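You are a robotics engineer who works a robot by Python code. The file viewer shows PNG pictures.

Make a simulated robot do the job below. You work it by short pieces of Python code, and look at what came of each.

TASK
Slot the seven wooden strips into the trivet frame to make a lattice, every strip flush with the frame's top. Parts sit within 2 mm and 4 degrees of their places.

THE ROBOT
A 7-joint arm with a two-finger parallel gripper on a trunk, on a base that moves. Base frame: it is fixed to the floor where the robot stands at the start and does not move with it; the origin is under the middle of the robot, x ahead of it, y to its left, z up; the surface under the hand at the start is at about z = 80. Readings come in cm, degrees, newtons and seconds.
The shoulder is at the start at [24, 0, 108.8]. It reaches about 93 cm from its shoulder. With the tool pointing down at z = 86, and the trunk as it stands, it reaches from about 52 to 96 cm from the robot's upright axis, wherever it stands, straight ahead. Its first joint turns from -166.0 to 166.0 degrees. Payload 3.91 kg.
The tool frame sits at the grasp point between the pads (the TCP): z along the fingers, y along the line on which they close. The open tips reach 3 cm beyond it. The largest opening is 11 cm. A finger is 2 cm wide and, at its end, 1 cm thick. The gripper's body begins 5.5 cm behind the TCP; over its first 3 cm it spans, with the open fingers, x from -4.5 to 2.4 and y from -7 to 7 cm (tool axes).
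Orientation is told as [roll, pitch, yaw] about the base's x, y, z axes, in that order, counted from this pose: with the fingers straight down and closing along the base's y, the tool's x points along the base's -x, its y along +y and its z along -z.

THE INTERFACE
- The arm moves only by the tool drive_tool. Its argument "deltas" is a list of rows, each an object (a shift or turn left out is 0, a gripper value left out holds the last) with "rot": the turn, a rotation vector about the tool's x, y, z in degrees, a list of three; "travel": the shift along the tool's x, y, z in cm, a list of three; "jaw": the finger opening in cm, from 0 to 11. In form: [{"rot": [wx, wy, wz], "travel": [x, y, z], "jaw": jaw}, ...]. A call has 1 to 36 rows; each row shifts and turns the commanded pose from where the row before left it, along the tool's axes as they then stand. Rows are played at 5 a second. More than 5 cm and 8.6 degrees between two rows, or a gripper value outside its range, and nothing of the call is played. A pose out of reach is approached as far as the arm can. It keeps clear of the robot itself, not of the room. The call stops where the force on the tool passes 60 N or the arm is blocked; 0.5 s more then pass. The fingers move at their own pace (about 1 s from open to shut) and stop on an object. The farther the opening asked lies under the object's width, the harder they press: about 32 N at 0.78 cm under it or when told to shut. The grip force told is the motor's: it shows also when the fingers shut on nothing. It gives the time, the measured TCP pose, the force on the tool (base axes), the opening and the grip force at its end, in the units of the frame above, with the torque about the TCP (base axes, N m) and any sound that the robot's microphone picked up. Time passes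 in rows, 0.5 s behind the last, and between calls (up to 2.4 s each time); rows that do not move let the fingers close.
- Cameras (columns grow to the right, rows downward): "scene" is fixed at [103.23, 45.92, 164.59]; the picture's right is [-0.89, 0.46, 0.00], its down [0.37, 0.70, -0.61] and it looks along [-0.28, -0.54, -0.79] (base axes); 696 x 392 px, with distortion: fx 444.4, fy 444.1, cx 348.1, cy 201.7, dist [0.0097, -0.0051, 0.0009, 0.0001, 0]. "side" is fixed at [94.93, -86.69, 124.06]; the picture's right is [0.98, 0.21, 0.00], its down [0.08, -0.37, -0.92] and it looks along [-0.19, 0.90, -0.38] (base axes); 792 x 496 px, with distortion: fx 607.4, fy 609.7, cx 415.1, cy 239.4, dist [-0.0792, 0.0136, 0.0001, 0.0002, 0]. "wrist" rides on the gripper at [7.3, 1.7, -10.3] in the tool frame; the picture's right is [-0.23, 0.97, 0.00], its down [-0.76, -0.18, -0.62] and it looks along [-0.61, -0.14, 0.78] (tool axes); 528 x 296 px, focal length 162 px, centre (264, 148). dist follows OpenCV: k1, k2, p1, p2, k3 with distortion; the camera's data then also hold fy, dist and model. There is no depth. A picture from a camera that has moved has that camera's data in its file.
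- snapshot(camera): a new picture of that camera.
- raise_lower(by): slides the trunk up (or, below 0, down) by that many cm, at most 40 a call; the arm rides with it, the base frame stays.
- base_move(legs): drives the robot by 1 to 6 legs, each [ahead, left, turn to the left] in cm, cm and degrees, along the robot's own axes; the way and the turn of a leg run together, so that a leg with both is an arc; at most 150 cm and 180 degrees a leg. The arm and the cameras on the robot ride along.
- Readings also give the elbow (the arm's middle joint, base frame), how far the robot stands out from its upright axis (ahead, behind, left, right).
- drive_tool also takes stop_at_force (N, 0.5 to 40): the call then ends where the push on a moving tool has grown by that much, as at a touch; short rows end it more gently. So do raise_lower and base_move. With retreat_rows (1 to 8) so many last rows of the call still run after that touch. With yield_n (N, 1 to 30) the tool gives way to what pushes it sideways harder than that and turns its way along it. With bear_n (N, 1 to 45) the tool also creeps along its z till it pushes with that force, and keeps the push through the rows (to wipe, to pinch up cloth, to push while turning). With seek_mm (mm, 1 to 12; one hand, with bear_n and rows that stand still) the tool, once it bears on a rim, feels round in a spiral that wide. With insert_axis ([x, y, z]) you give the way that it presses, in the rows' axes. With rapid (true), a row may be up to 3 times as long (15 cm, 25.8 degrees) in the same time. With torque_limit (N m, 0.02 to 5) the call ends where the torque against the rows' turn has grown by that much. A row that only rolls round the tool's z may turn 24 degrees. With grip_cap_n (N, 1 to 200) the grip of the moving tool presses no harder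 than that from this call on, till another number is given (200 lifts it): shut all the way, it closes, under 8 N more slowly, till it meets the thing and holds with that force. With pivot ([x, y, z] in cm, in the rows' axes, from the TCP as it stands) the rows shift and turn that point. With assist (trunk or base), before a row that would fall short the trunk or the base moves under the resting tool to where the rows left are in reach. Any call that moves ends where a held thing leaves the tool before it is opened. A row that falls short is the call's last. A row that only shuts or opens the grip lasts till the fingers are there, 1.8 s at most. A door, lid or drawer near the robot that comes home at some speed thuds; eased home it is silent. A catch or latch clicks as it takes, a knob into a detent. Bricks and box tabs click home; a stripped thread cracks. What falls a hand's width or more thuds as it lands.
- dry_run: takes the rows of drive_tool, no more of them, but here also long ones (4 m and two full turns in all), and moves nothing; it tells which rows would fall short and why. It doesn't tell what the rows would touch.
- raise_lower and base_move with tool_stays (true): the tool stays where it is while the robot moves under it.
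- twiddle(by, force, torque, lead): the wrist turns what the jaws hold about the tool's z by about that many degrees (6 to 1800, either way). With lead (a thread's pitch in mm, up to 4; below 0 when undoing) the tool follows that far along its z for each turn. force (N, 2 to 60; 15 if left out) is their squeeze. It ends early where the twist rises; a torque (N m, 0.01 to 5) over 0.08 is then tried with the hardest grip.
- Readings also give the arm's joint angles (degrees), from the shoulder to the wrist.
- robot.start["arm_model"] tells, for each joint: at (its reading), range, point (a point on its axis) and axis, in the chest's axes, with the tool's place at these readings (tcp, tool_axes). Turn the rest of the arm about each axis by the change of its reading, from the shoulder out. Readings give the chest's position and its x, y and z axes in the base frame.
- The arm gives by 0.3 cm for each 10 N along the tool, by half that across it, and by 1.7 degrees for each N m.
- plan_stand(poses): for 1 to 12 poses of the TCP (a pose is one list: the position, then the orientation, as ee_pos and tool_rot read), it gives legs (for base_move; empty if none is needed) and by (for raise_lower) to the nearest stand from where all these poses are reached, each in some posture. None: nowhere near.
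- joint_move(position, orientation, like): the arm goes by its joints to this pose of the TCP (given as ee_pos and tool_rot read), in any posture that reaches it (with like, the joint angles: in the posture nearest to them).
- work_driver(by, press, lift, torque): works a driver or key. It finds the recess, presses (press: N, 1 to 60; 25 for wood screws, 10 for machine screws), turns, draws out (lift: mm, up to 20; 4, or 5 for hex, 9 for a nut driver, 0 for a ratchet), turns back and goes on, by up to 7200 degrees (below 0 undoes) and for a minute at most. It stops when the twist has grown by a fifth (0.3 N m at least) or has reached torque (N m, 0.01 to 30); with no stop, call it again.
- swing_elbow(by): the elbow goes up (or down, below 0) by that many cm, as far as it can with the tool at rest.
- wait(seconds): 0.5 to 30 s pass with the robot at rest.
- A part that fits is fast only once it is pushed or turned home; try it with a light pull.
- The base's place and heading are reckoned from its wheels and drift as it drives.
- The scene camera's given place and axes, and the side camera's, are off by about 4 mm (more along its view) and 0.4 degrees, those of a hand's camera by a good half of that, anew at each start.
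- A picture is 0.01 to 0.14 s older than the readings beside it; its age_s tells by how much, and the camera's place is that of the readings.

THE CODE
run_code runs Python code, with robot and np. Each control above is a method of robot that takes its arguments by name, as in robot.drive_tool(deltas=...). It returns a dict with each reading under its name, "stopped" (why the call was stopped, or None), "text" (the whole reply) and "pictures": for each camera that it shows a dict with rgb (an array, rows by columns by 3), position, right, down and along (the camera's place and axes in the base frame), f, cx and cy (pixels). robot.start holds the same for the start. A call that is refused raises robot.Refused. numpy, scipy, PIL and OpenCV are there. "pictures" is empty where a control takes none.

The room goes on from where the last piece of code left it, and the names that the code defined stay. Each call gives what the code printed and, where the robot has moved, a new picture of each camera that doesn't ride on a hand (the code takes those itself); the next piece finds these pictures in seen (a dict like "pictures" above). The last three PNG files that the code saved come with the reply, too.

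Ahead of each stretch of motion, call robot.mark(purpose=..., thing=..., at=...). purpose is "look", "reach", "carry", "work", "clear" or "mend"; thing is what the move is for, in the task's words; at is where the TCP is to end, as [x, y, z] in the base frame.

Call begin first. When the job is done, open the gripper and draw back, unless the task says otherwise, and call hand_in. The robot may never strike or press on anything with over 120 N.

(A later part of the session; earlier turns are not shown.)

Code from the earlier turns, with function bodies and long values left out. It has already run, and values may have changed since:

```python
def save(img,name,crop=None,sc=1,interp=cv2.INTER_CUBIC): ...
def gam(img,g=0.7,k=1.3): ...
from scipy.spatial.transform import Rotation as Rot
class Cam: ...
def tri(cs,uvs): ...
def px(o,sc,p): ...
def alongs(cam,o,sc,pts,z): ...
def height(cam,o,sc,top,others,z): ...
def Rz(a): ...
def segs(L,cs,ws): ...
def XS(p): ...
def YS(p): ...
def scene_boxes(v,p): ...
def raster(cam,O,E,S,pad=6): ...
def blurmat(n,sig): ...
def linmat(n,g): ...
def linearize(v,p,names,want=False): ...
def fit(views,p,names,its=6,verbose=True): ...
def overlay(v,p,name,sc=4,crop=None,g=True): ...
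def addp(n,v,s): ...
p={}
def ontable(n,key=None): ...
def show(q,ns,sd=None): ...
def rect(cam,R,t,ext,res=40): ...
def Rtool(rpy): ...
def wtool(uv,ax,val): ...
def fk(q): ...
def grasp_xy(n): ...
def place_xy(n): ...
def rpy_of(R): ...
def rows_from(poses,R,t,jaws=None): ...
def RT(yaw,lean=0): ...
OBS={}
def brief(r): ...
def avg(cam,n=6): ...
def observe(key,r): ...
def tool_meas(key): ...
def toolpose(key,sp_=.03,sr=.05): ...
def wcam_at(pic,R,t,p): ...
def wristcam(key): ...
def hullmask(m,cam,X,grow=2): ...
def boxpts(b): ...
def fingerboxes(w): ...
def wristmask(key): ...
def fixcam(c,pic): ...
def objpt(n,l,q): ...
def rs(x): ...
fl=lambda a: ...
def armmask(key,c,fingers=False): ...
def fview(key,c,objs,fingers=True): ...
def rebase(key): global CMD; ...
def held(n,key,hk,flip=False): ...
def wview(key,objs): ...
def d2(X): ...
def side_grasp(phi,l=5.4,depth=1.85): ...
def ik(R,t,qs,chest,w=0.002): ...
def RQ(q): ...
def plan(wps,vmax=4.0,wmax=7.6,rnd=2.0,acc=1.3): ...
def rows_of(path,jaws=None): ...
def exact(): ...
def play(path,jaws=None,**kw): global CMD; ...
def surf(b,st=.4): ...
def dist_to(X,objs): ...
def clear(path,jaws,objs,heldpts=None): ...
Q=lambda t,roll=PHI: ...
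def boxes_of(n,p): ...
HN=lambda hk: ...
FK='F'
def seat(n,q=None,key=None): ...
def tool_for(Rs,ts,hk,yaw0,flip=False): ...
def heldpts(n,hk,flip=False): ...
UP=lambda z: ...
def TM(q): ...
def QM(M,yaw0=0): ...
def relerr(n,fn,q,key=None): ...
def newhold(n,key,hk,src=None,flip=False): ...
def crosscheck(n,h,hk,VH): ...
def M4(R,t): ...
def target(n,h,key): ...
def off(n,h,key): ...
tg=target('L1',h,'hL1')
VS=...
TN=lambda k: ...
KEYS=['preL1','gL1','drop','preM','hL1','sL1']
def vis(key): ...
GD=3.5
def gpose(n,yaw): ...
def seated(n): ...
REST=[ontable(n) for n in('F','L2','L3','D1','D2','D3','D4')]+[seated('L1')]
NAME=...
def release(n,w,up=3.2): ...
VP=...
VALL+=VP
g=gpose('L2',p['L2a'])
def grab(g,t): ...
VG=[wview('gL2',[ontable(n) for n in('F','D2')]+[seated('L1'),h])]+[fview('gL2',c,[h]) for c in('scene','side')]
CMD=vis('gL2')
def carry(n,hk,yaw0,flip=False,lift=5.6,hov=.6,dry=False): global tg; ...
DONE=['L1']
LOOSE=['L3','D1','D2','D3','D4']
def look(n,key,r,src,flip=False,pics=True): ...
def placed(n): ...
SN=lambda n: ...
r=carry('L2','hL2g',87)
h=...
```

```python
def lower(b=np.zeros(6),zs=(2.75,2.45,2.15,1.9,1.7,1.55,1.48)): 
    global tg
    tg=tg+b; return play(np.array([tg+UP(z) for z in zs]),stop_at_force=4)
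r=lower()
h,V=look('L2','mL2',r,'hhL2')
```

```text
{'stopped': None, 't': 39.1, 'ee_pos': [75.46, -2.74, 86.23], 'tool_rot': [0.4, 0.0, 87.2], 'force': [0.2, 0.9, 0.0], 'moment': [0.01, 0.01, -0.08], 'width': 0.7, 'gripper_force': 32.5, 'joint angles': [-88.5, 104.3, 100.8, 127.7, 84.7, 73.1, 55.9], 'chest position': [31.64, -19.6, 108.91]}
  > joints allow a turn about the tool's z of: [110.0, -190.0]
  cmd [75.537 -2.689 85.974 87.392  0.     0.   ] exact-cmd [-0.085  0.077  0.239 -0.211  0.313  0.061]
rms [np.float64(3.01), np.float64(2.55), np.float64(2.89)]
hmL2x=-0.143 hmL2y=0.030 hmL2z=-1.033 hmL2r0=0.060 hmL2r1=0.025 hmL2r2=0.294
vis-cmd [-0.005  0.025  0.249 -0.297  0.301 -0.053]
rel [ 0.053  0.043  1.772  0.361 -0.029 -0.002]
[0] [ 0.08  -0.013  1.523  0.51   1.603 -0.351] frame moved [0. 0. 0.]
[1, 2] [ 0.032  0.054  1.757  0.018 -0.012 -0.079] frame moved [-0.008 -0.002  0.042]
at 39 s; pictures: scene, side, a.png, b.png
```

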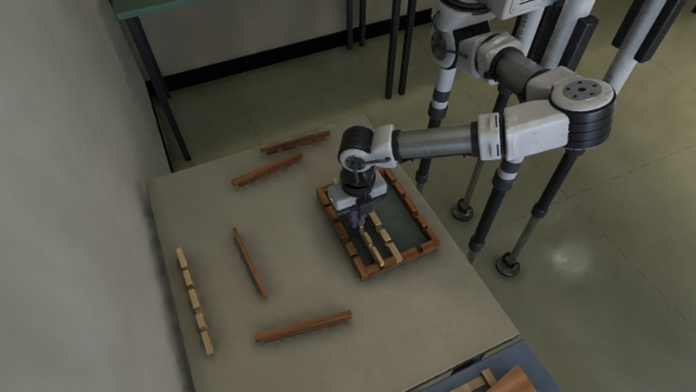

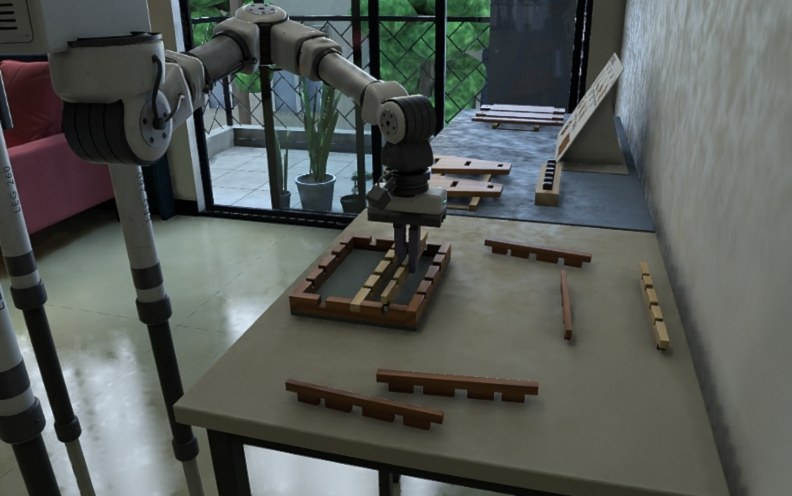

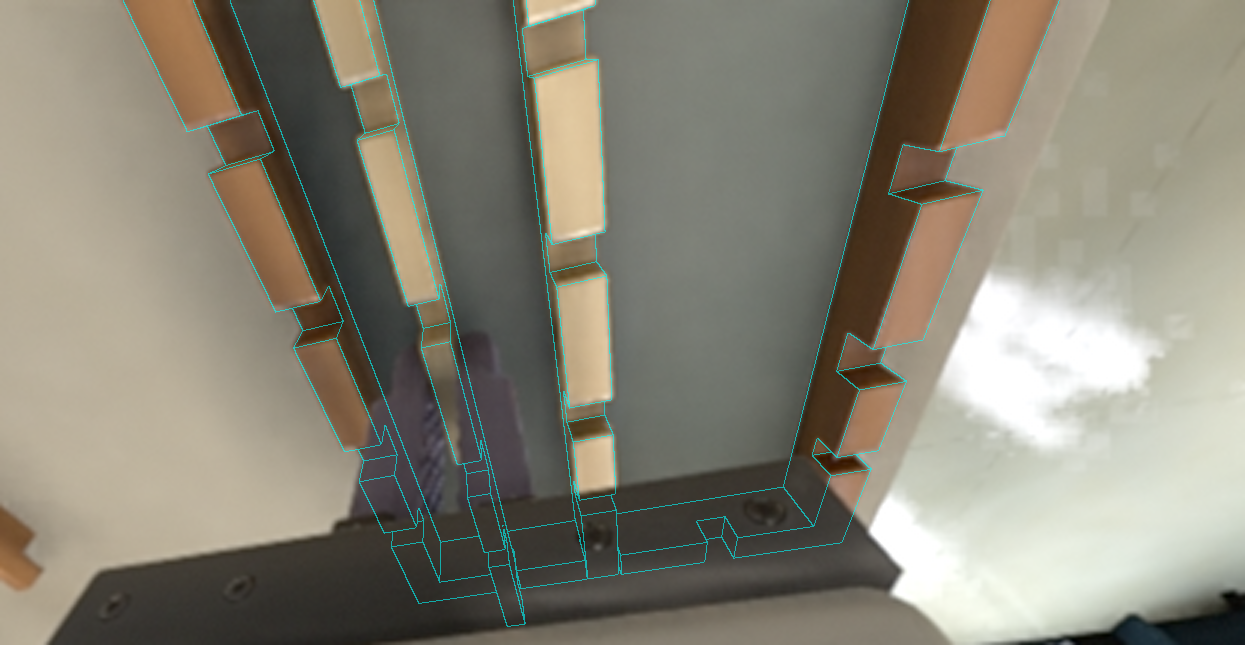

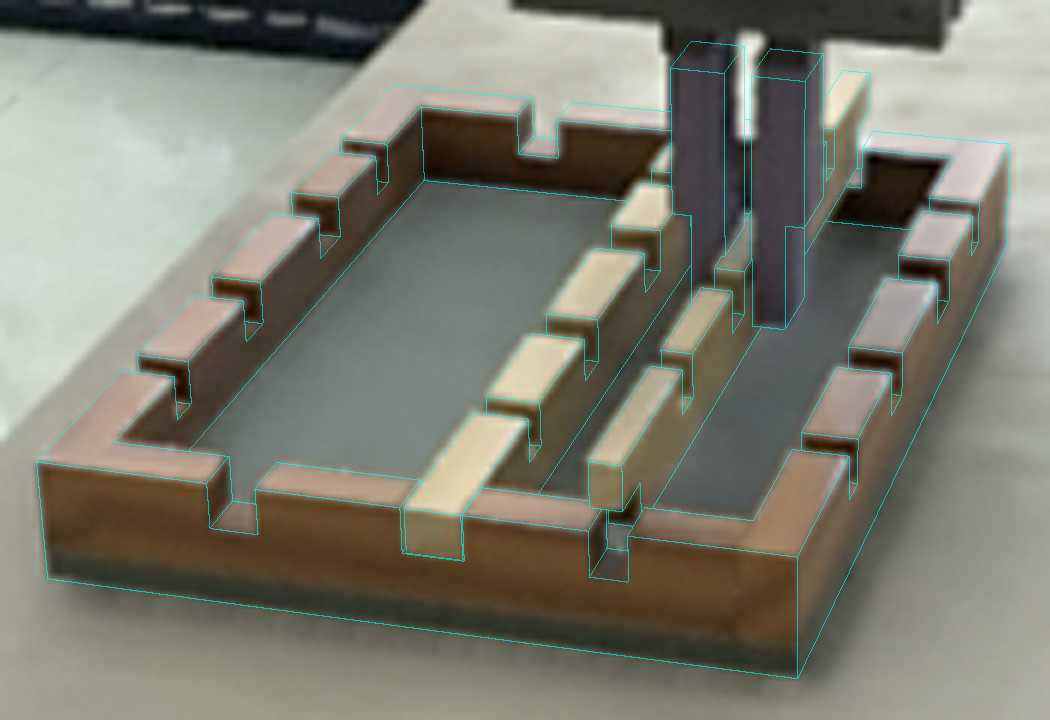

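```python
def seat_it(n,h,key,e=None,F=6):
    """e: measured offset of the strip from its seat"""
    global CMD,tg
    if e is None: e=relerr(n,h[1],p)
    S_=M4(*seat(n)); E=M4(Rot.from_rotvec(e[3:],degrees=True).as_matrix(),e[:3])
    CMD=vis(key); tg=QM(S_@np.linalg.inv(S_@E)@TM(CMD),CMD[3])
    return play(np.array([tg+UP(z) for z in np.r_[e[2]-.08,np.arange(e[2]-.22,-.6,-.2)]]),stop_at_force=F)
r=seat_it('L2',h,'mL2',np.array([.045,.04,1.77,.25,0,-.1]))
h,V=look('L2','sL2',r,'hmL2')
save(gam(OBS['sL2']['side']['rgb']),'c.png',(280,200,460,340),8)
```

```text
{'stopped': "stopped in row 9: the force on the tool changed by as much as was asked; the commanded pose now lies on the row's line, as far along as the tool got", 't': 41.5, 'ee_pos': [75.47, -2.72, 84.99], 'tool_rot': [-0.2, -0.1, 87.6], 'force': [-0.1, 3.3, -0.1], 'moment': [0.19, -0.05, -0.08], 'width': 0.7, 'gripper_force': 31.2, 'joint angles': [-88.2, 103.5, 102.5, 127.9, 86.9, 71.9, 54.7], 'chest position': [31.65, -19.59, 108.91]}
  > joints allow a turn about the tool's z of: [110.0, -220.0]
  > stopped in row 9: the force on the tool changed by as much as was asked; the commanded pose now lies on the row's line, as far along as the tool got
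  cmd [75.565 -2.711 84.002 87.196  0.051 -0.054] exact-cmd [-0.071  0.053  0.99   0.271 -0.28   0.014]
rms [np.float64(3.32), np.float64(2.51), np.float64(2.84)]
hsL2x=-0.096 hsL2y=0.024 hsL2z=-0.988 hsL2r0=-0.036 hsL2r1=1.936 hsL2r2=0.118
vis-cmd [ 0.06  -0.091 -0.009  0.004  0.05  -0.12 ]
rel [ 0.019  0.001  0.578 -0.216  1.777  0.192]
[0] [ 0.03  -0.012  0.548 -0.28   2.534  0.034] frame moved [0. 0. 0.]
[1, 2] [-0.015  0.008  0.565 -0.165  1.789  0.126] frame moved [-0.006 -0.002  0.044]
at 42 s; pictures: scene, side, a.png, b.png, c.png
```

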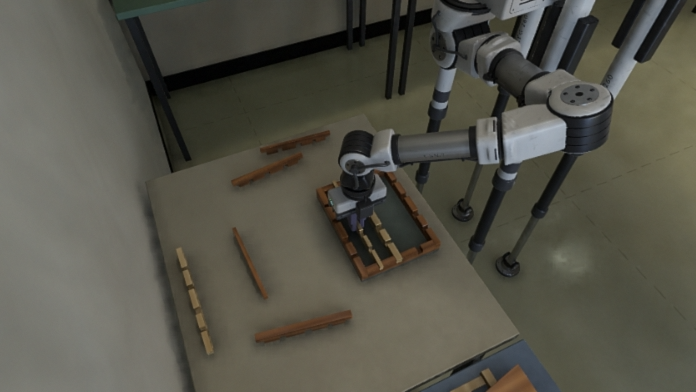

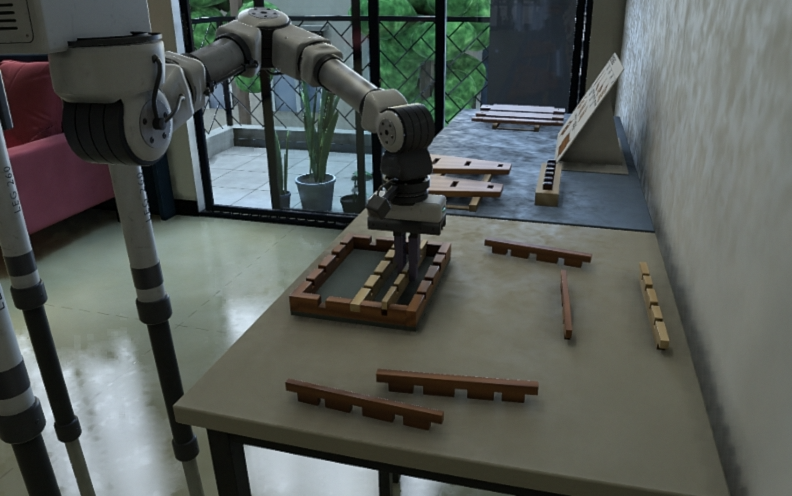

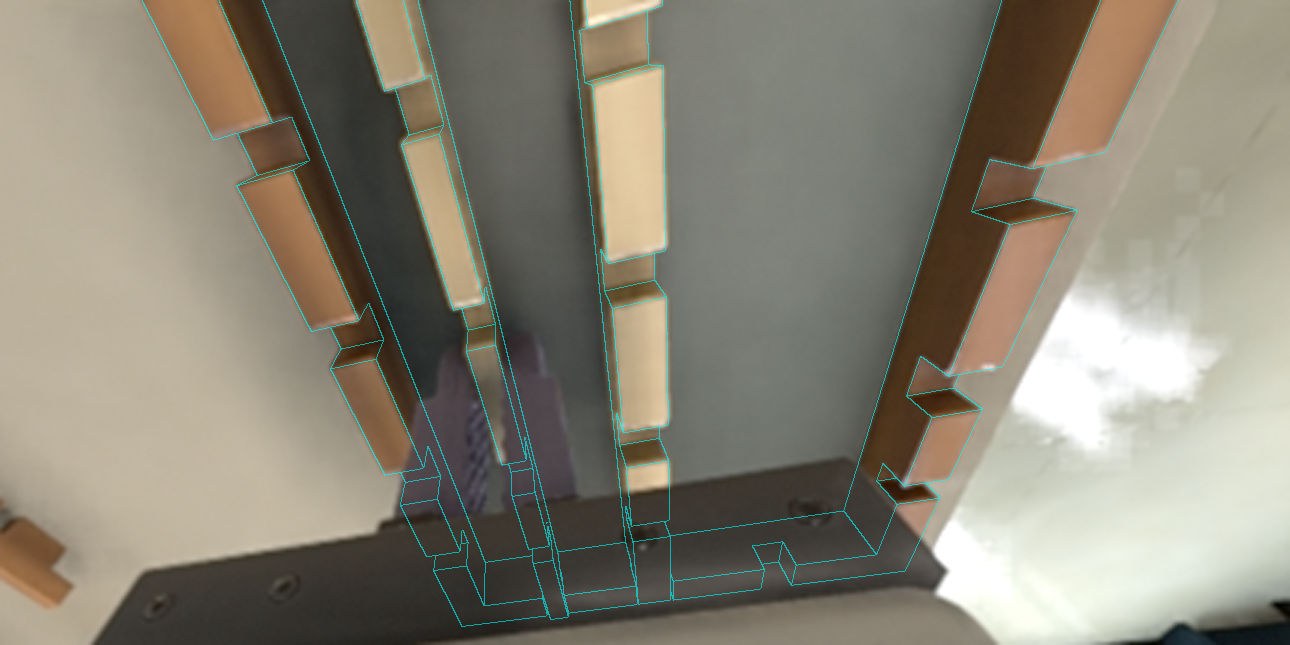

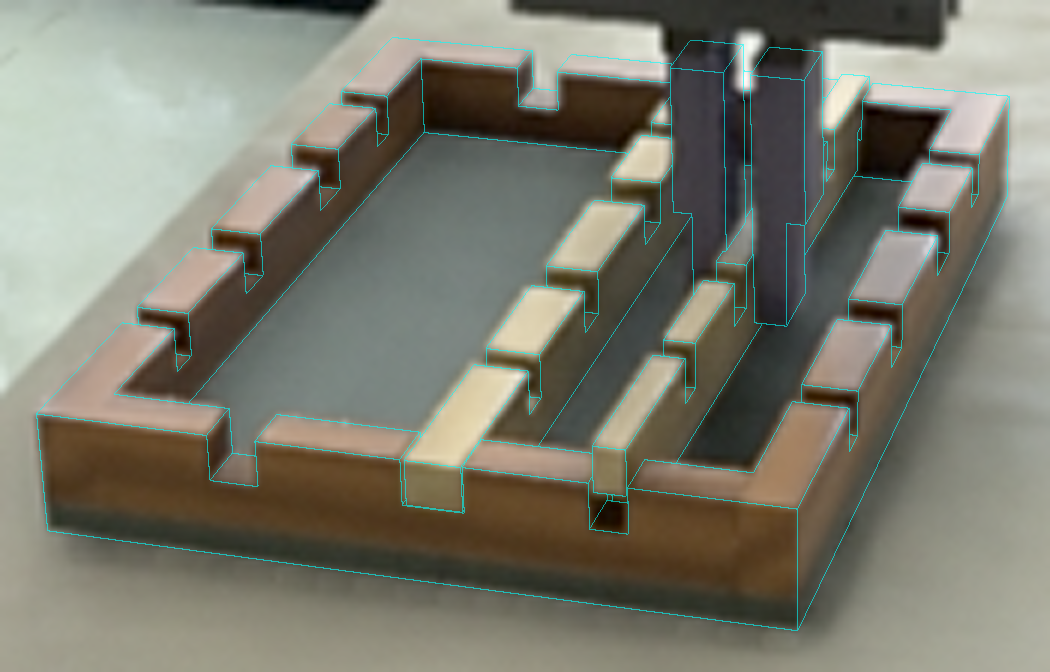

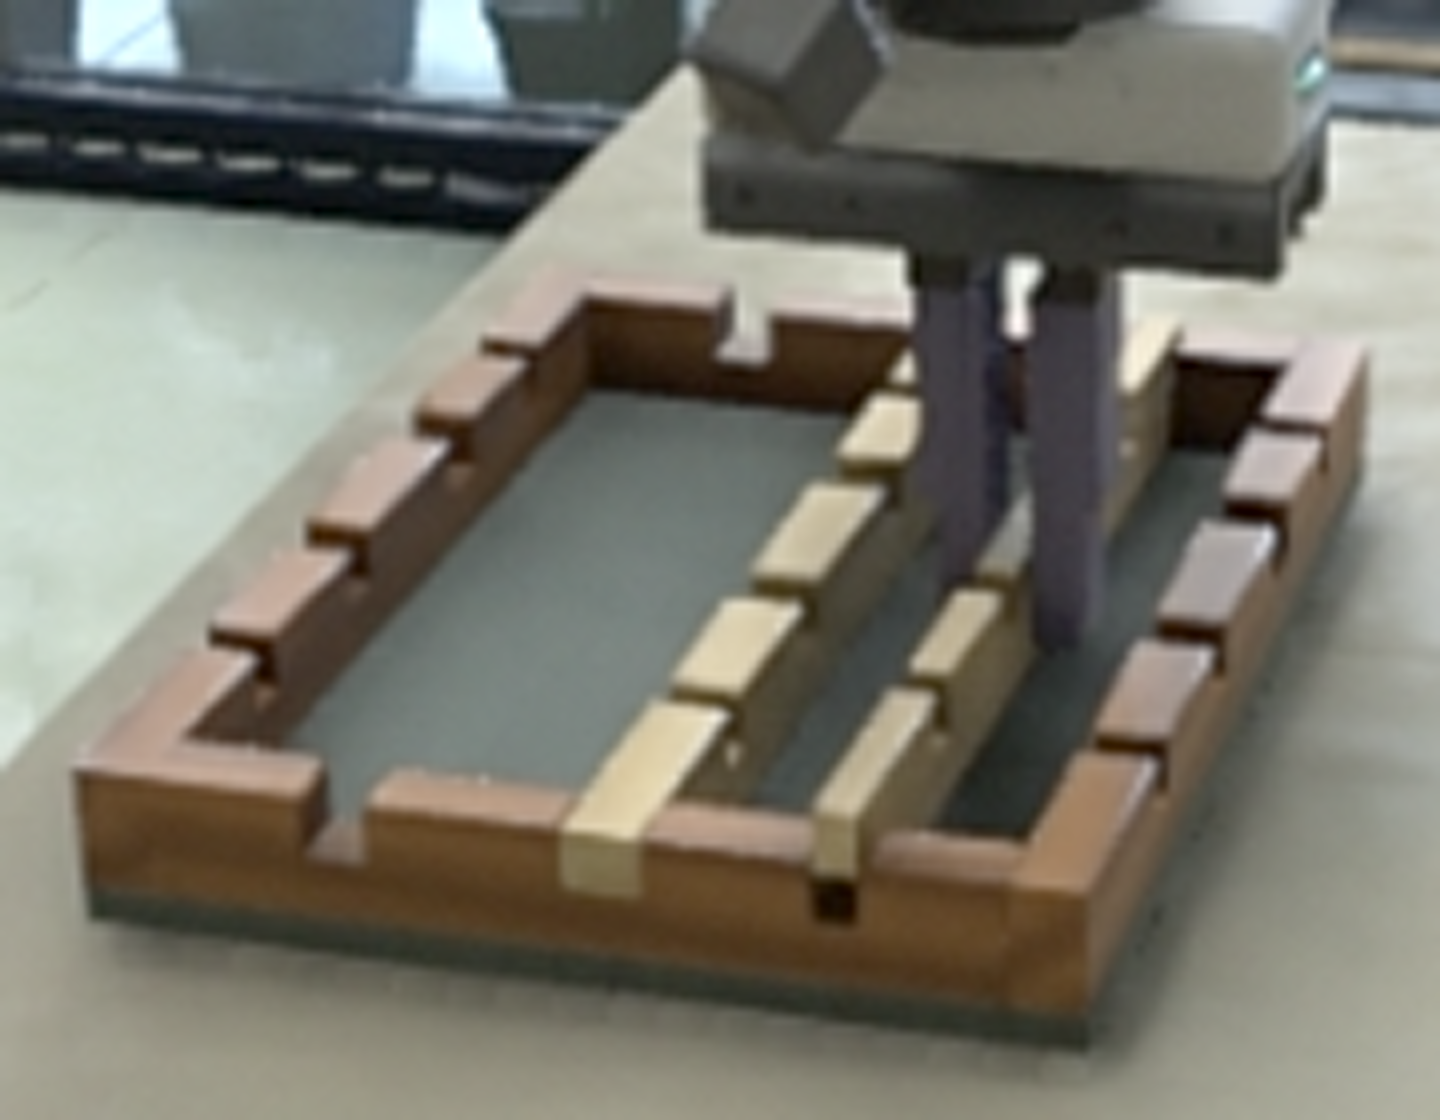

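```python
def seat_on(n,key,e,F=8,k=4):
    global CMD,tg
    S_=M4(*seat(n)); E=M4(Rot.from_rotvec(e[3:],degrees=True).as_matrix(),e[:3])
    CMD=vis(key); tg=QM(S_@np.linalg.inv(S_@E)@TM(CMD),CMD[3]); a=tg+UP(.15)
    return play(np.array([CMD+(a-CMD)*(i+1)/k for i in range(k)]+[tg+UP(z) for z in(0,-.15,-.3,-.45,-.6)]),stop_at_force=F)
robot.mark(purpose='work',thing=NAME['L2'],at=fl(tg[:3]))
r=seat_on('L2','sL2',np.array([-.02,0,.575,-.2,1.78,.17]))
h,V=look('L2','s2L2',r,'hsL2')
save(gam(OBS['s2L2']['side']['rgb']),'c.png',(280,200,460,340),8)
```

```text
{'stopped': "stopped in row 8: the force on the tool changed by as much as was asked; the commanded pose now lies on the row's line, as far along as the tool got", 't': 43.6, 'ee_pos': [75.48, -2.81, 84.57], 'tool_rot': [0.2, -1.9, 87.5], 'force': [0.2, -0.6, 1.6], 'moment': [0.04, 0.02, -0.02], 'width': 0.7, 'gripper_force': 32.1, 'joint angles': [-86.9, 103.8, 103.7, 128.2, 88.7, 72.2, 53.0], 'chest position': [31.63, -19.6, 108.91]}
  > joints allow a turn about the tool's z of: [110.0, -220.0]
  > stopped in row 8: the force on the tool changed by as much as was asked; the commanded pose now lies on the row's line, as far along as the tool got
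  cmd [75.558 -2.76  83.812 87.297  0.021 -1.94 ] exact-cmd [ 0.002 -0.054  0.695  0.061  0.16   0.024]
rms [np.float64(3.14), np.float64(2.5), np.float64(2.8)]
hs2L2x=-0.107 hs2L2y=0.026 hs2L2z=-0.999 hs2L2r0=-0.083 hs2L2r1=1.990 hs2L2r2=0.201
vis-cmd [-0.012 -0.014 -0.07  -0.011  0.022 -0.057]
rel [-0.039  0.012  0.018  0.115  0.017  0.16 ]
[0] [-0.039 -0.015 -0.065  0.137  1.933 -0.257] frame moved [0. 0. 0.]
[1, 2] [-0.052  0.03  -0.011  0.126 -0.039  0.055] frame moved [-0.007 -0.004  0.043]
at 44 s; pictures: scene, side, a.png, b.png, c.png
```

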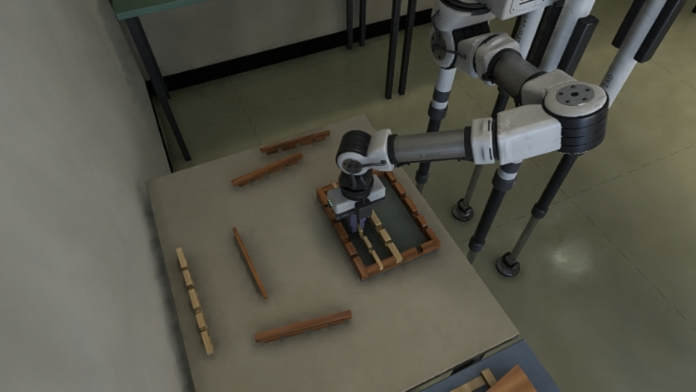

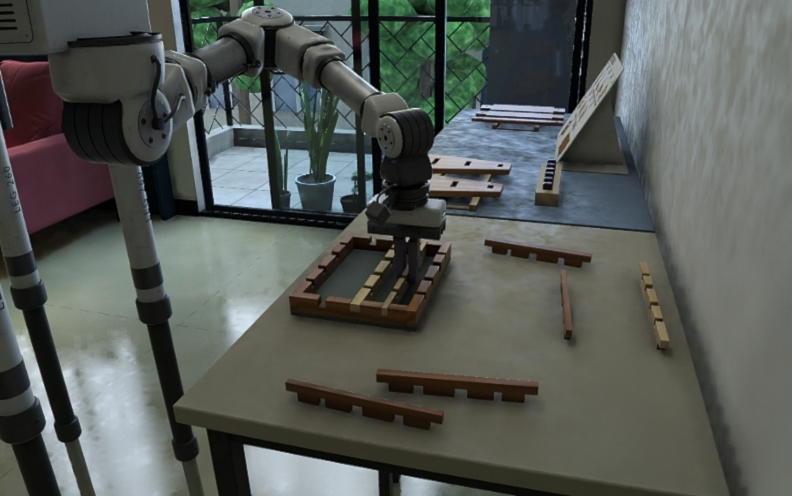

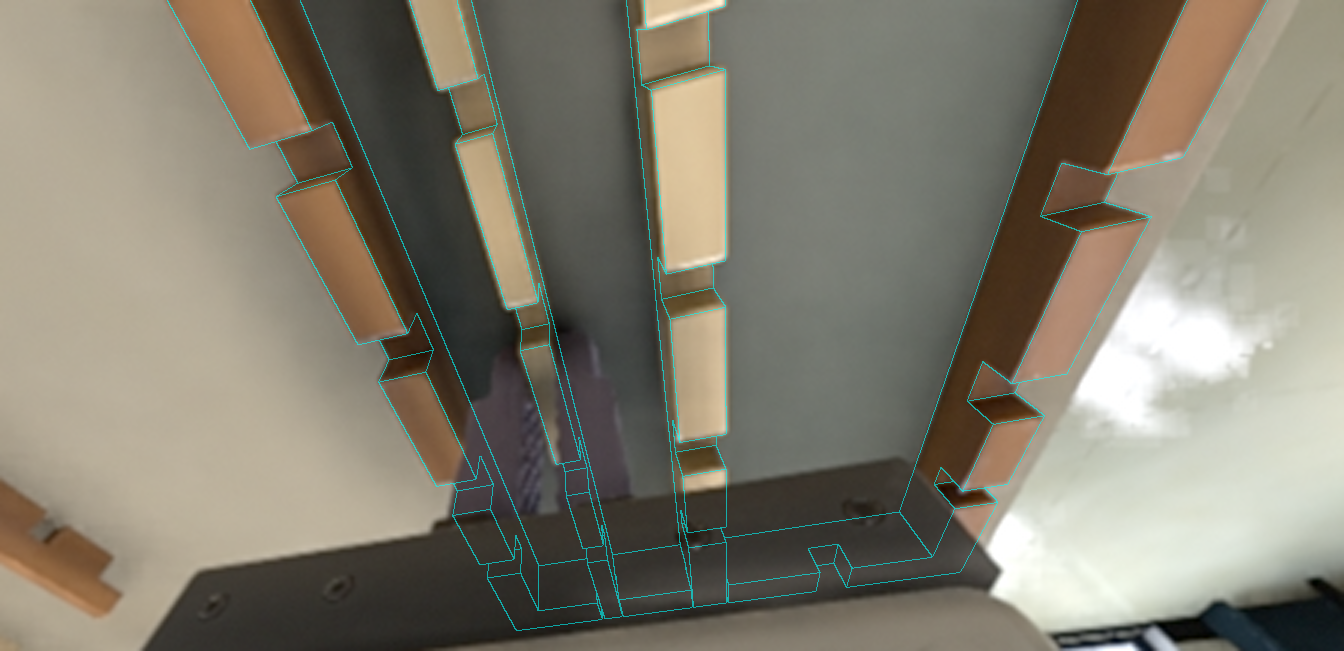

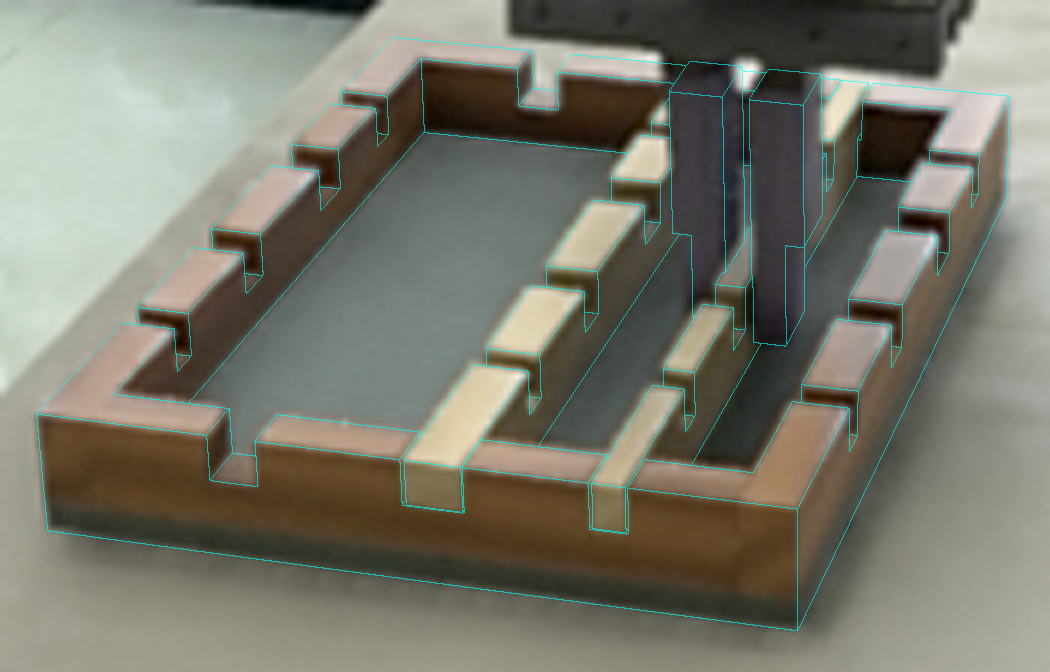

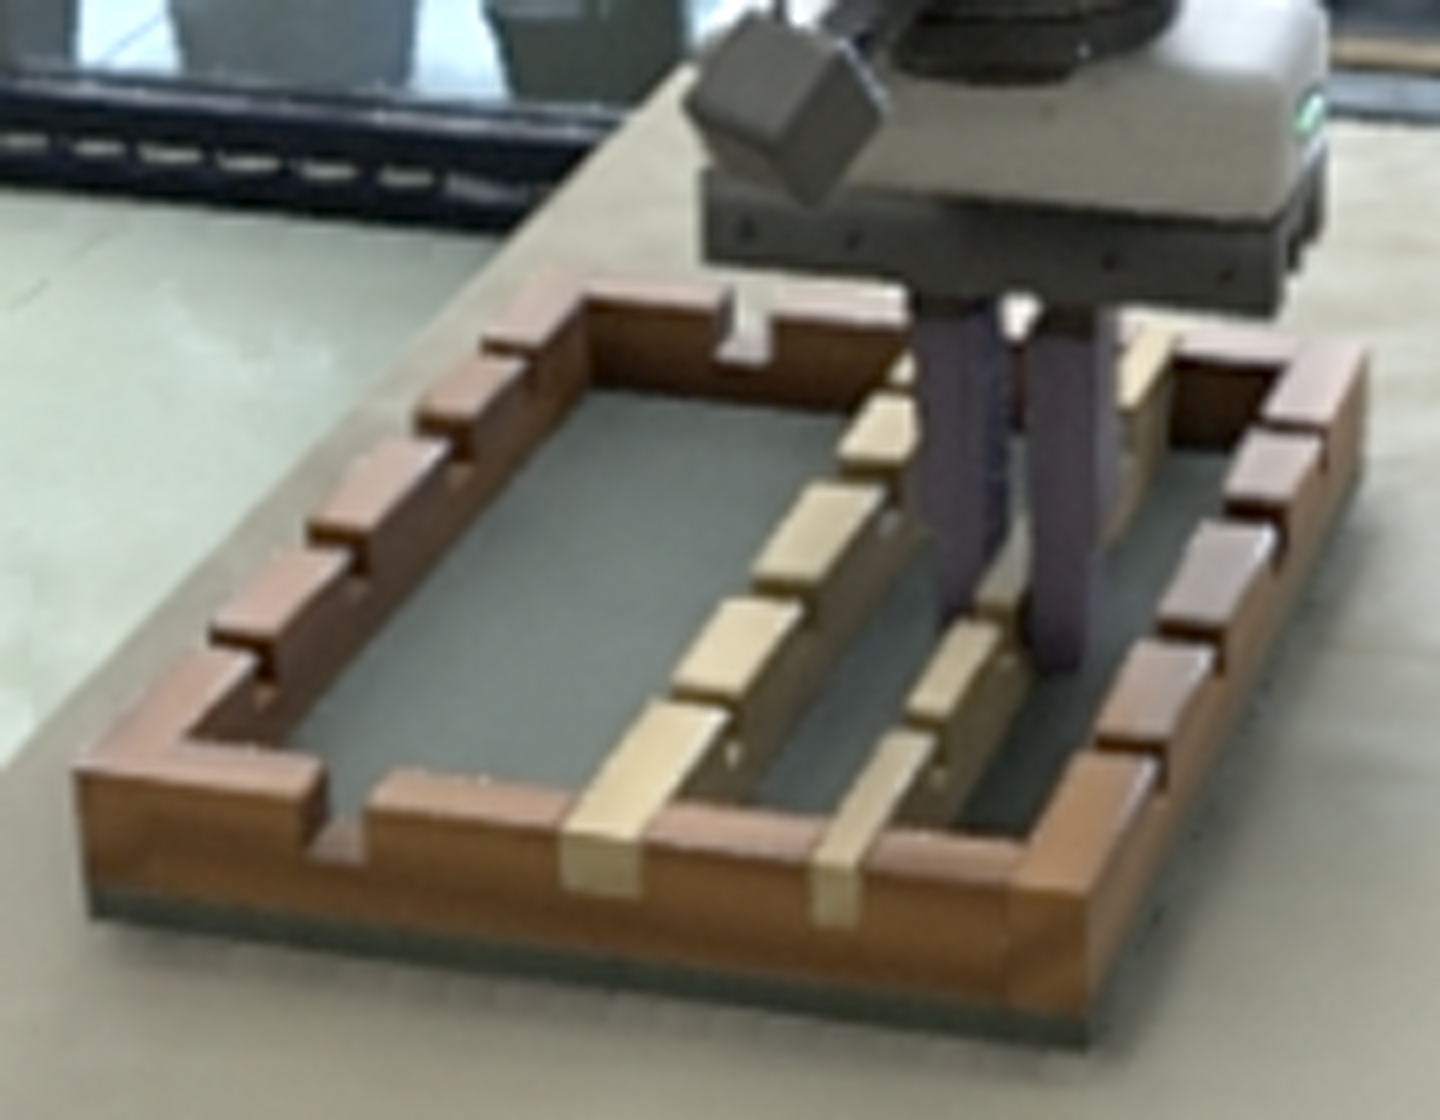

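```python
def finish(n,key,h):
    global CMD,REST
    e=relerr(n,h[1],p); placed(n); p['s'+n+'_l'],p['s'+n+'_c']=e[:2]; DONE.append(n)
    if n in LOOSE: LOOSE.remove(n)
    CMD=vis(key); REST=[ontable('F',FK)]+[placed(m) for m in DONE]+[ontable(m) for m in LOOSE]
VSEAT={'L1':VS,'L2':V}
finish('L2','s2L2',h)
r=release('L2',2.2)
def gL3():
    A=Rz(p['L3a']); B=A@Rot.from_euler('x',-8,degrees=True).as_matrix()
    t=np.r_[grasp_xy('L3'),p['z0']]+A@[0,.55,0]+B@[0,-.55,3.62]
    return np.array([*t,p['L3a'],-8,0]),np.r_[B[:,2],0,0,0]
g,ax=gL3()
path=plan([CMD,CMD+(g-CMD)*.12+UP(2.5),g+ax*6-[1,0,0,0,0,0],g+ax*3.2],rnd=1.6,acc=1.0)
clear(np.vstack([path,g+ax*2,g+ax,g]),[3.]*40,REST)
print(robot.dry_run(deltas=rows_of(np.vstack([path,g])))['text'])
```

```text
{'stopped': None, 't': 45.6, 'ee_pos': [75.47, -2.79, 87.6], 'tool_rot': [0.2, -1.9, 87.5], 'force': [-0.3, 0.7, -0.5], 'moment': [0.01, -0.03, 0.02], 'width': 2.21, 'gripper_force': 0.1, 'joint angles': [-88.2, 106.2, 99.3, 128.4, 84.1, 74.1, 54.4], 'chest position': [31.64, -19.6, 108.91]}
  > joints allow a turn about the tool's z of: [110.0, -140.0]
  cmd [75.548 -2.828 87.636 87.346  0.202 -1.972] exact-cmd [-0.055  0.176 -0.026 -0.117  0.055  0.079]
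[75.975 -2.822 87.835 87.363  0.106 -1.949] 3.0 fing 1.39 F | body 9.83 F | held 
[77.254 -2.803 88.429 87.415 -0.182 -1.88 ] 3.0 fing 1.97 L2 | body 10.42 L1 | held 
[79.452 -2.772 89.253 87.505 -0.683 -1.76 ] 3.0 fing 2.86 F | body 11.22 L2 | held 
[82.711 -2.722 89.659 87.643 -1.45  -1.575] 3.0 fing 3.16 F | body 11.58 F | held 
[86.473 -2.663 89.662 87.804 -2.349 -1.359] 3.0 fing 5.12 F | body 11.49 F | held 
[90.235 -2.605 89.661 87.966 -3.248 -1.143] 3.0 fing 6.46 table | body 12.24 F | held 
[93.997 -2.546 89.659 88.127 -4.146 -0.927] 3.0 fing 5.17 D4 | body 13.10 D4 | held 
[97.759 -2.487 89.657 88.288 -5.045 -0.711] 3.0 fing 4.38 D4 | body 12.85 D4 | held 
[101.522  -2.429  89.655  88.45   -5.944  -0.494] 3.0 fing 4.00 D4 | body 12.00 wall | held 
[105.284  -2.37   89.654  88.611  -6.843  -0.278] 3.0 fing 4.93 D4 | body 8.33 wall | held 
[108.569  -2.32   89.534  88.75   -7.614  -0.093] 3.0 fing 4.51 L3 | body 5.12 wall | held 
[110.643  -2.298  88.544  88.817  -7.991  -0.002] 3.0 fing 3.37 L3 | body 3.09 wall | held 
[111.304  -2.301  87.299  88.819  -8.      0.   ] 3.0 fing 2.14 L3 | body 2.43 wall | held 
[111.514  -2.302  86.879  88.819  -8.      0.   ] 3.0 fing 1.75 L3 | body 2.22 wall | held 
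[111.681  -2.306  85.69   88.819  -8.      0.   ] 3.0 fing 0.77 L3 | body 2.05 wall | held 
[111.821  -2.309  84.7    88.819  -8.      0.   ] 3.0 fing 0.65 L3 | body 1.91 wall | held 
[111.96   -2.312  83.71   88.819  -8.      0.   ] 3.0 fing 0.34 table | body 1.77 wall | held 
every row is in reach
at 46 s; pictures: scene, side
```

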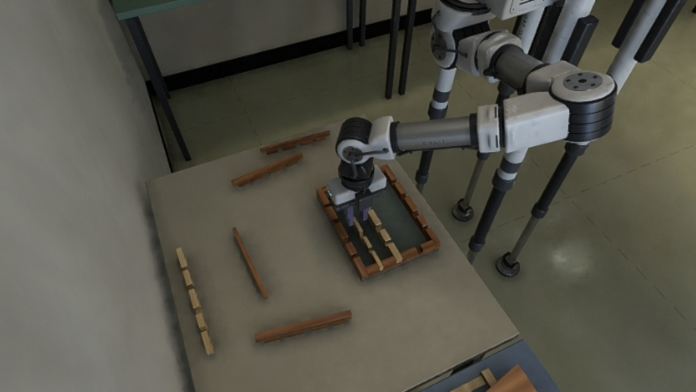

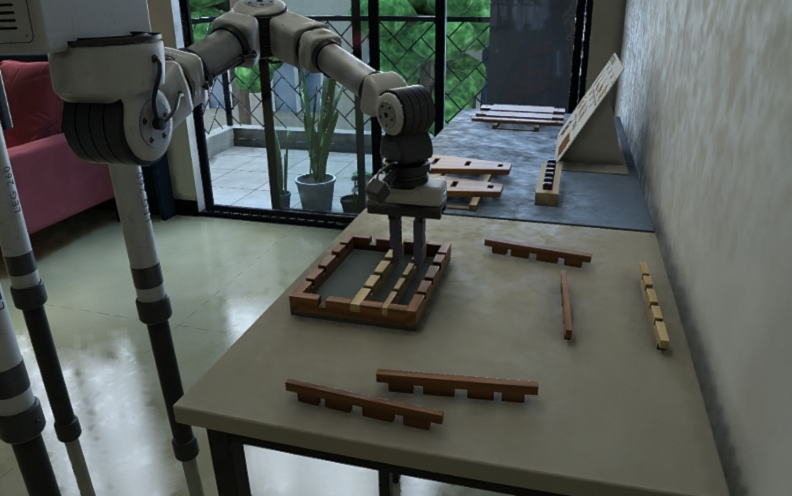

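```python
robot.mark(purpose='reach',thing=NAME['L3'],at=fl(g[:3]))
r=play(path,[None,None,3.1]+[None]*len(path))
def prelook(n,r,others):
    key='pre'+n; observe(key,r); toolpose(key,.08,.12)
    V=[wview(key,[ontable(n)]+others)]+[fview(key,c,[ontable(n)]) for c in('scene','side')]
    fit(V,p,TN(key),its=8,verbose=False); print('vis-cmd',vis(key)-CMD,[round(linearize(v,p,[])['rms'],2) for v in V])
    q=dict(p); fit(V,q,[n+c for c in'xya'],its=4,verbose=False); print('strip refit',np.array([q[n+c]-p[n+c] for c in'xya']))
    overlay(V[0],p,'a.png',3); save(gam(OBS[key]['wrist']['rgb'],.8,1.2),'b.png',None,2); return V
VP=prelook('L3',r,[ontable('D4'),ontable('D3')])
```

```text
{'stopped': None, 't': 48.8, 'ee_pos': [111.51, -2.47, 86.86], 'tool_rot': [-8.2, 0.2, 89.0], 'force': [-0.5, 0.5, 0.1], 'moment': [-0.02, 0.01, 0.01], 'width': 3.1, 'gripper_force': 0.0, 'joint angles': [-36.6, 92.7, 100.4, 44.9, 81.4, 76.6, 83.4], 'chest position': [31.63, -19.6, 108.91]}
  > joints allow a turn about the tool's z of: [80.0, -260.0]
  cmd [111.514  -2.302  86.879  88.819  -8.      0.   ] exact-cmd [-0.091  0.049 -0.048  0.097 -0.059  0.186]
vis-cmd [ 0.021  0.009 -0.136  0.082 -0.131  0.018] [np.float64(2.72), np.float64(2.33), np.float64(3.05)]
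strip refit [-0.001 -0.001  0.045]
at 49 s; pictures: scene, side, a.png, b.png
```

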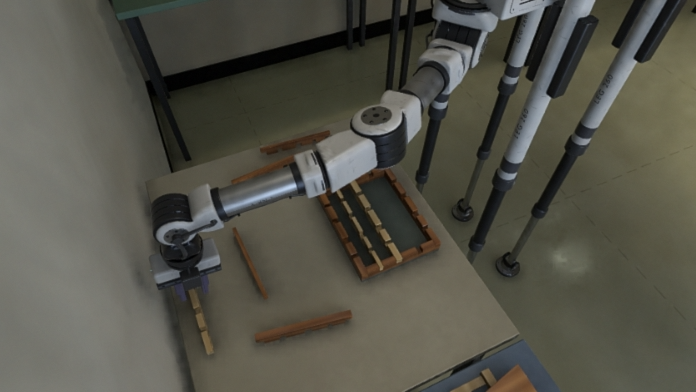

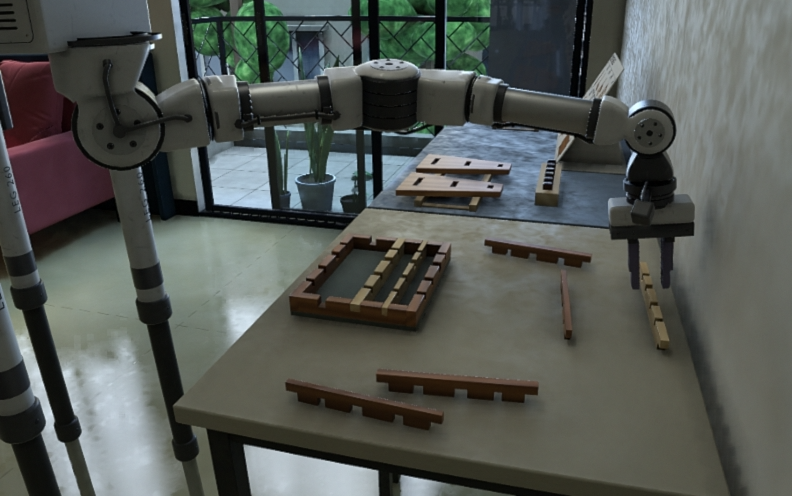

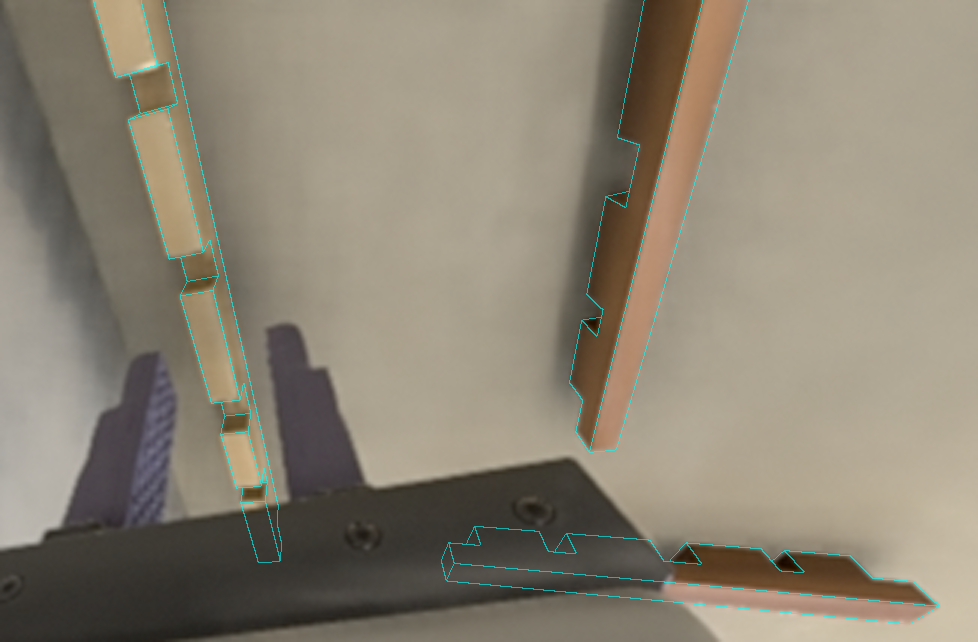

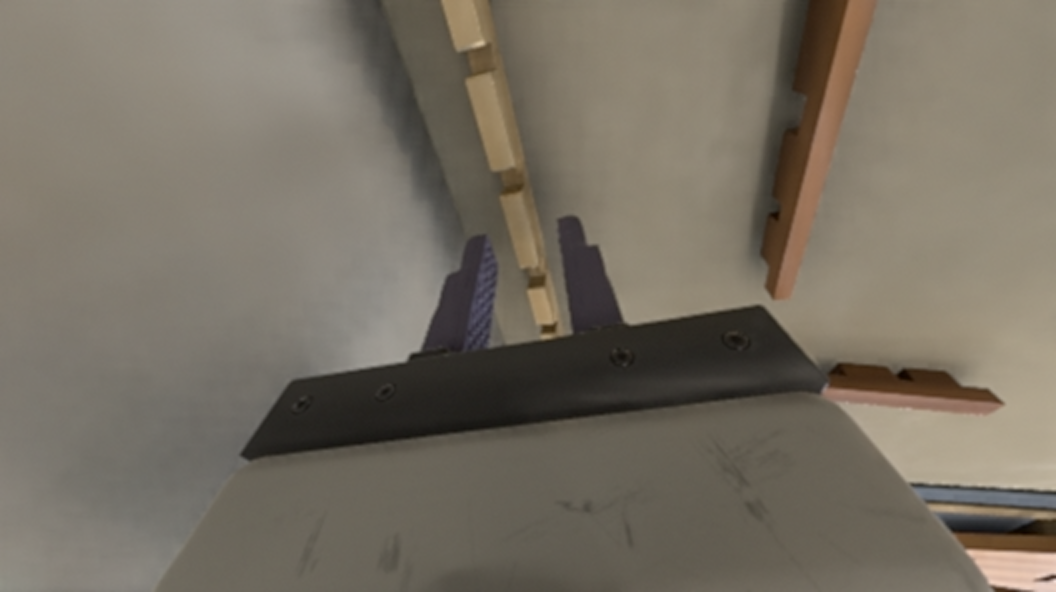

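```python
VALL+=VP
CMD=vis('preL3')
path=plan([CMD,g],acc=.8); n=len(path)
r=play(np.vstack([path,g,g,g,g]),[None]*n+[2.0,1.4,0,0])
def griplook(n,r,others,flip=False):
    key='g'+n; observe(key,r); toolpose(key,.08,.12); hk='h'+n+'g'; h=newhold(n,key,hk,None,flip); addp(hk+'z',p['H']-GD,.15)
    V=[wview(key,others+[h])]+[fview(key,c,[h]) for c in('scene','side')]
    fit(V,p,TN(key)+HN(hk),its=8,verbose=False); show(p,HN(hk)); print('vis-cmd',vis(key)-CMD,[round(linearize(v,p,[])['rms'],2) for v in V])
    overlay(V[0],p,'a.png',3); return V
VG=griplook('L3',r,[ontable('D4'),ontable('D3')])
```

```text
{'stopped': None, 't': 51.5, 'ee_pos': [111.96, -2.13, 83.98], 'tool_rot': [-7.9, 0.6, 88.9], 'force': [-0.2, -0.5, -1.1], 'moment': [0.03, 0.02, 0.0], 'width': 1.02, 'gripper_force': 32.5, 'joint angles': [-34.6, 89.9, 100.8, 40.5, 81.8, 75.0, 85.6], 'chest position': [31.64, -19.6, 108.91]}
  > mean force: [0.33, 0.25, 0.14]
  > joints allow a turn about the tool's z of: [80.0, -260.0]
  cmd [111.96   -2.312  83.71   88.819  -8.      0.   ] exact-cmd [-0.013  0.09   0.196  0.134  0.116  0.701]
hL3gx=-0.353 hL3gy=0.034 hL3gz=-1.442 hL3gr0=-0.711 hL3gr1=-0.348 hL3gr2=-0.006
vis-cmd [ 0.083  0.154  0.123  0.099 -0.009  0.51 ] [np.float64(2.86), np.float64(2.6), np.float64(2.73)]
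at 52 s; pictures: scene, side, a.png
```

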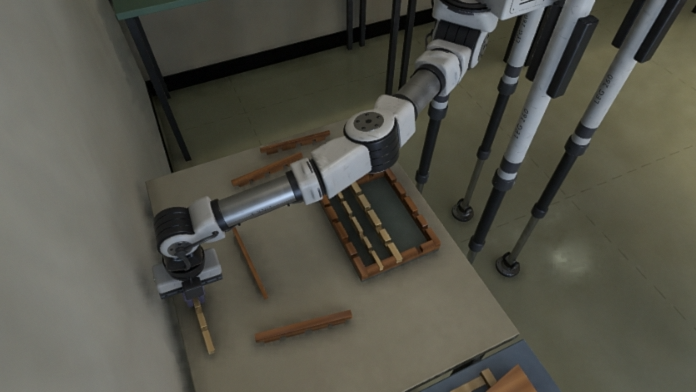

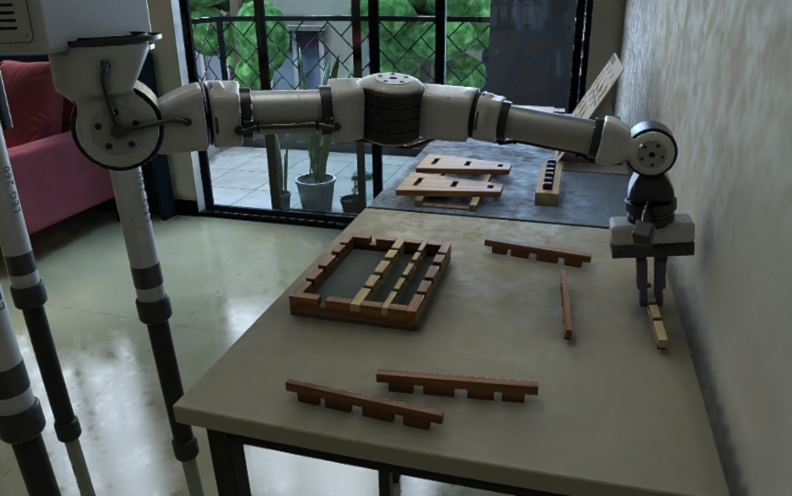

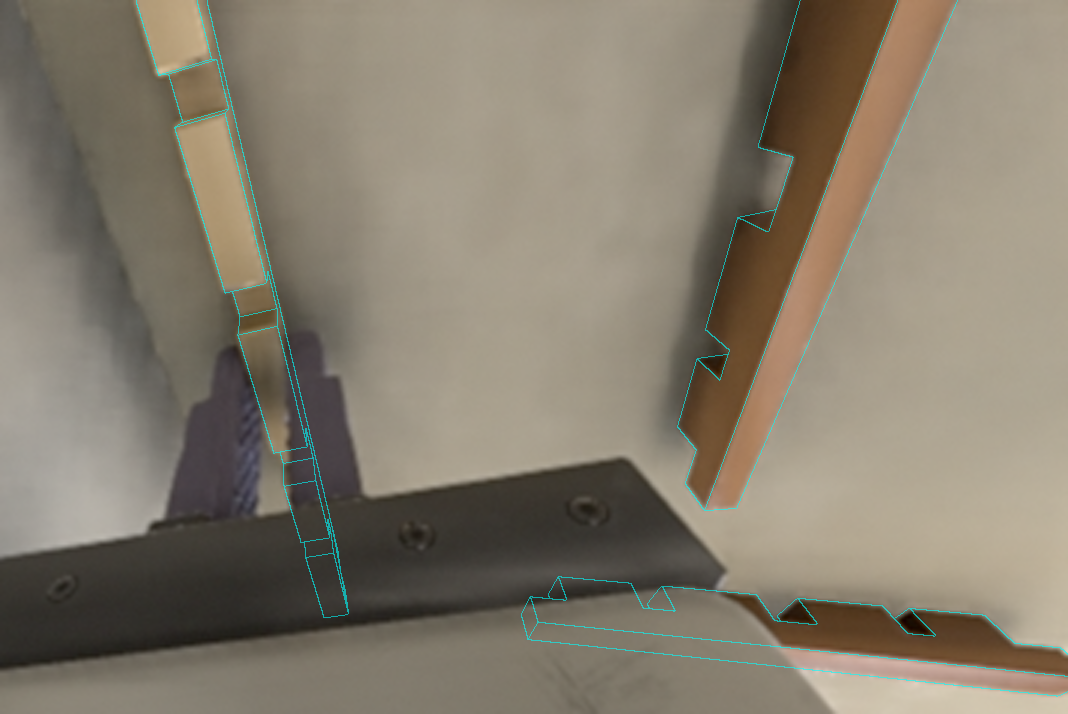

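```python
CMD=(CMD+vis('gL3'))/2
r=carry('L3','hL3g',87)
if not r['stopped']: h,V=look('L3','hL3',r,'hL3g')
```

```text
19 every row is in reach
{'stopped': None, 't': 55.8, 'ee_pos': [66.18, -1.9, 87.87], 'tool_rot': [0.1, 0.5, 87.4], 'force': [-0.2, -0.5, -0.3], 'moment': [-0.04, -0.01, 0.02], 'width': 1.02, 'gripper_force': 32.4, 'joint angles': [-105.6, 106.6, 96.9, 141.3, 84.1, 72.6, 59.0], 'chest position': [31.64, -19.6, 108.91]}
  > joints allow a turn about the tool's z of: [110.0, -110.0]
  cmd [66.253 -2.075 87.816 87.392  0.     0.348] exact-cmd [ 0.013  0.168  0.134 -0.134 -0.068  0.291]
rms [np.float64(3.46), np.float64(2.73), np.float64(3.13)]
hhL3x=-0.340 hhL3y=0.035 hhL3z=-1.382 hhL3r0=-0.854 hhL3r1=-0.401 hhL3r2=0.060
vis-cmd [-0.004  0.162  0.035 -0.066 -0.043  0.12 ]
rel [ 0.173  0.046  3.055 -0.896  0.068 -0.002]
[0] [ 0.211 -0.001  2.785 -0.589  0.139  0.013] frame moved [0. 0. 0.]
[1, 2] [ 0.17   0.045  3.056 -0.223  0.05  -0.112] frame moved [0.    0.006 0.078]
at 56 s; pictures: scene, side, a.png, b.png
```

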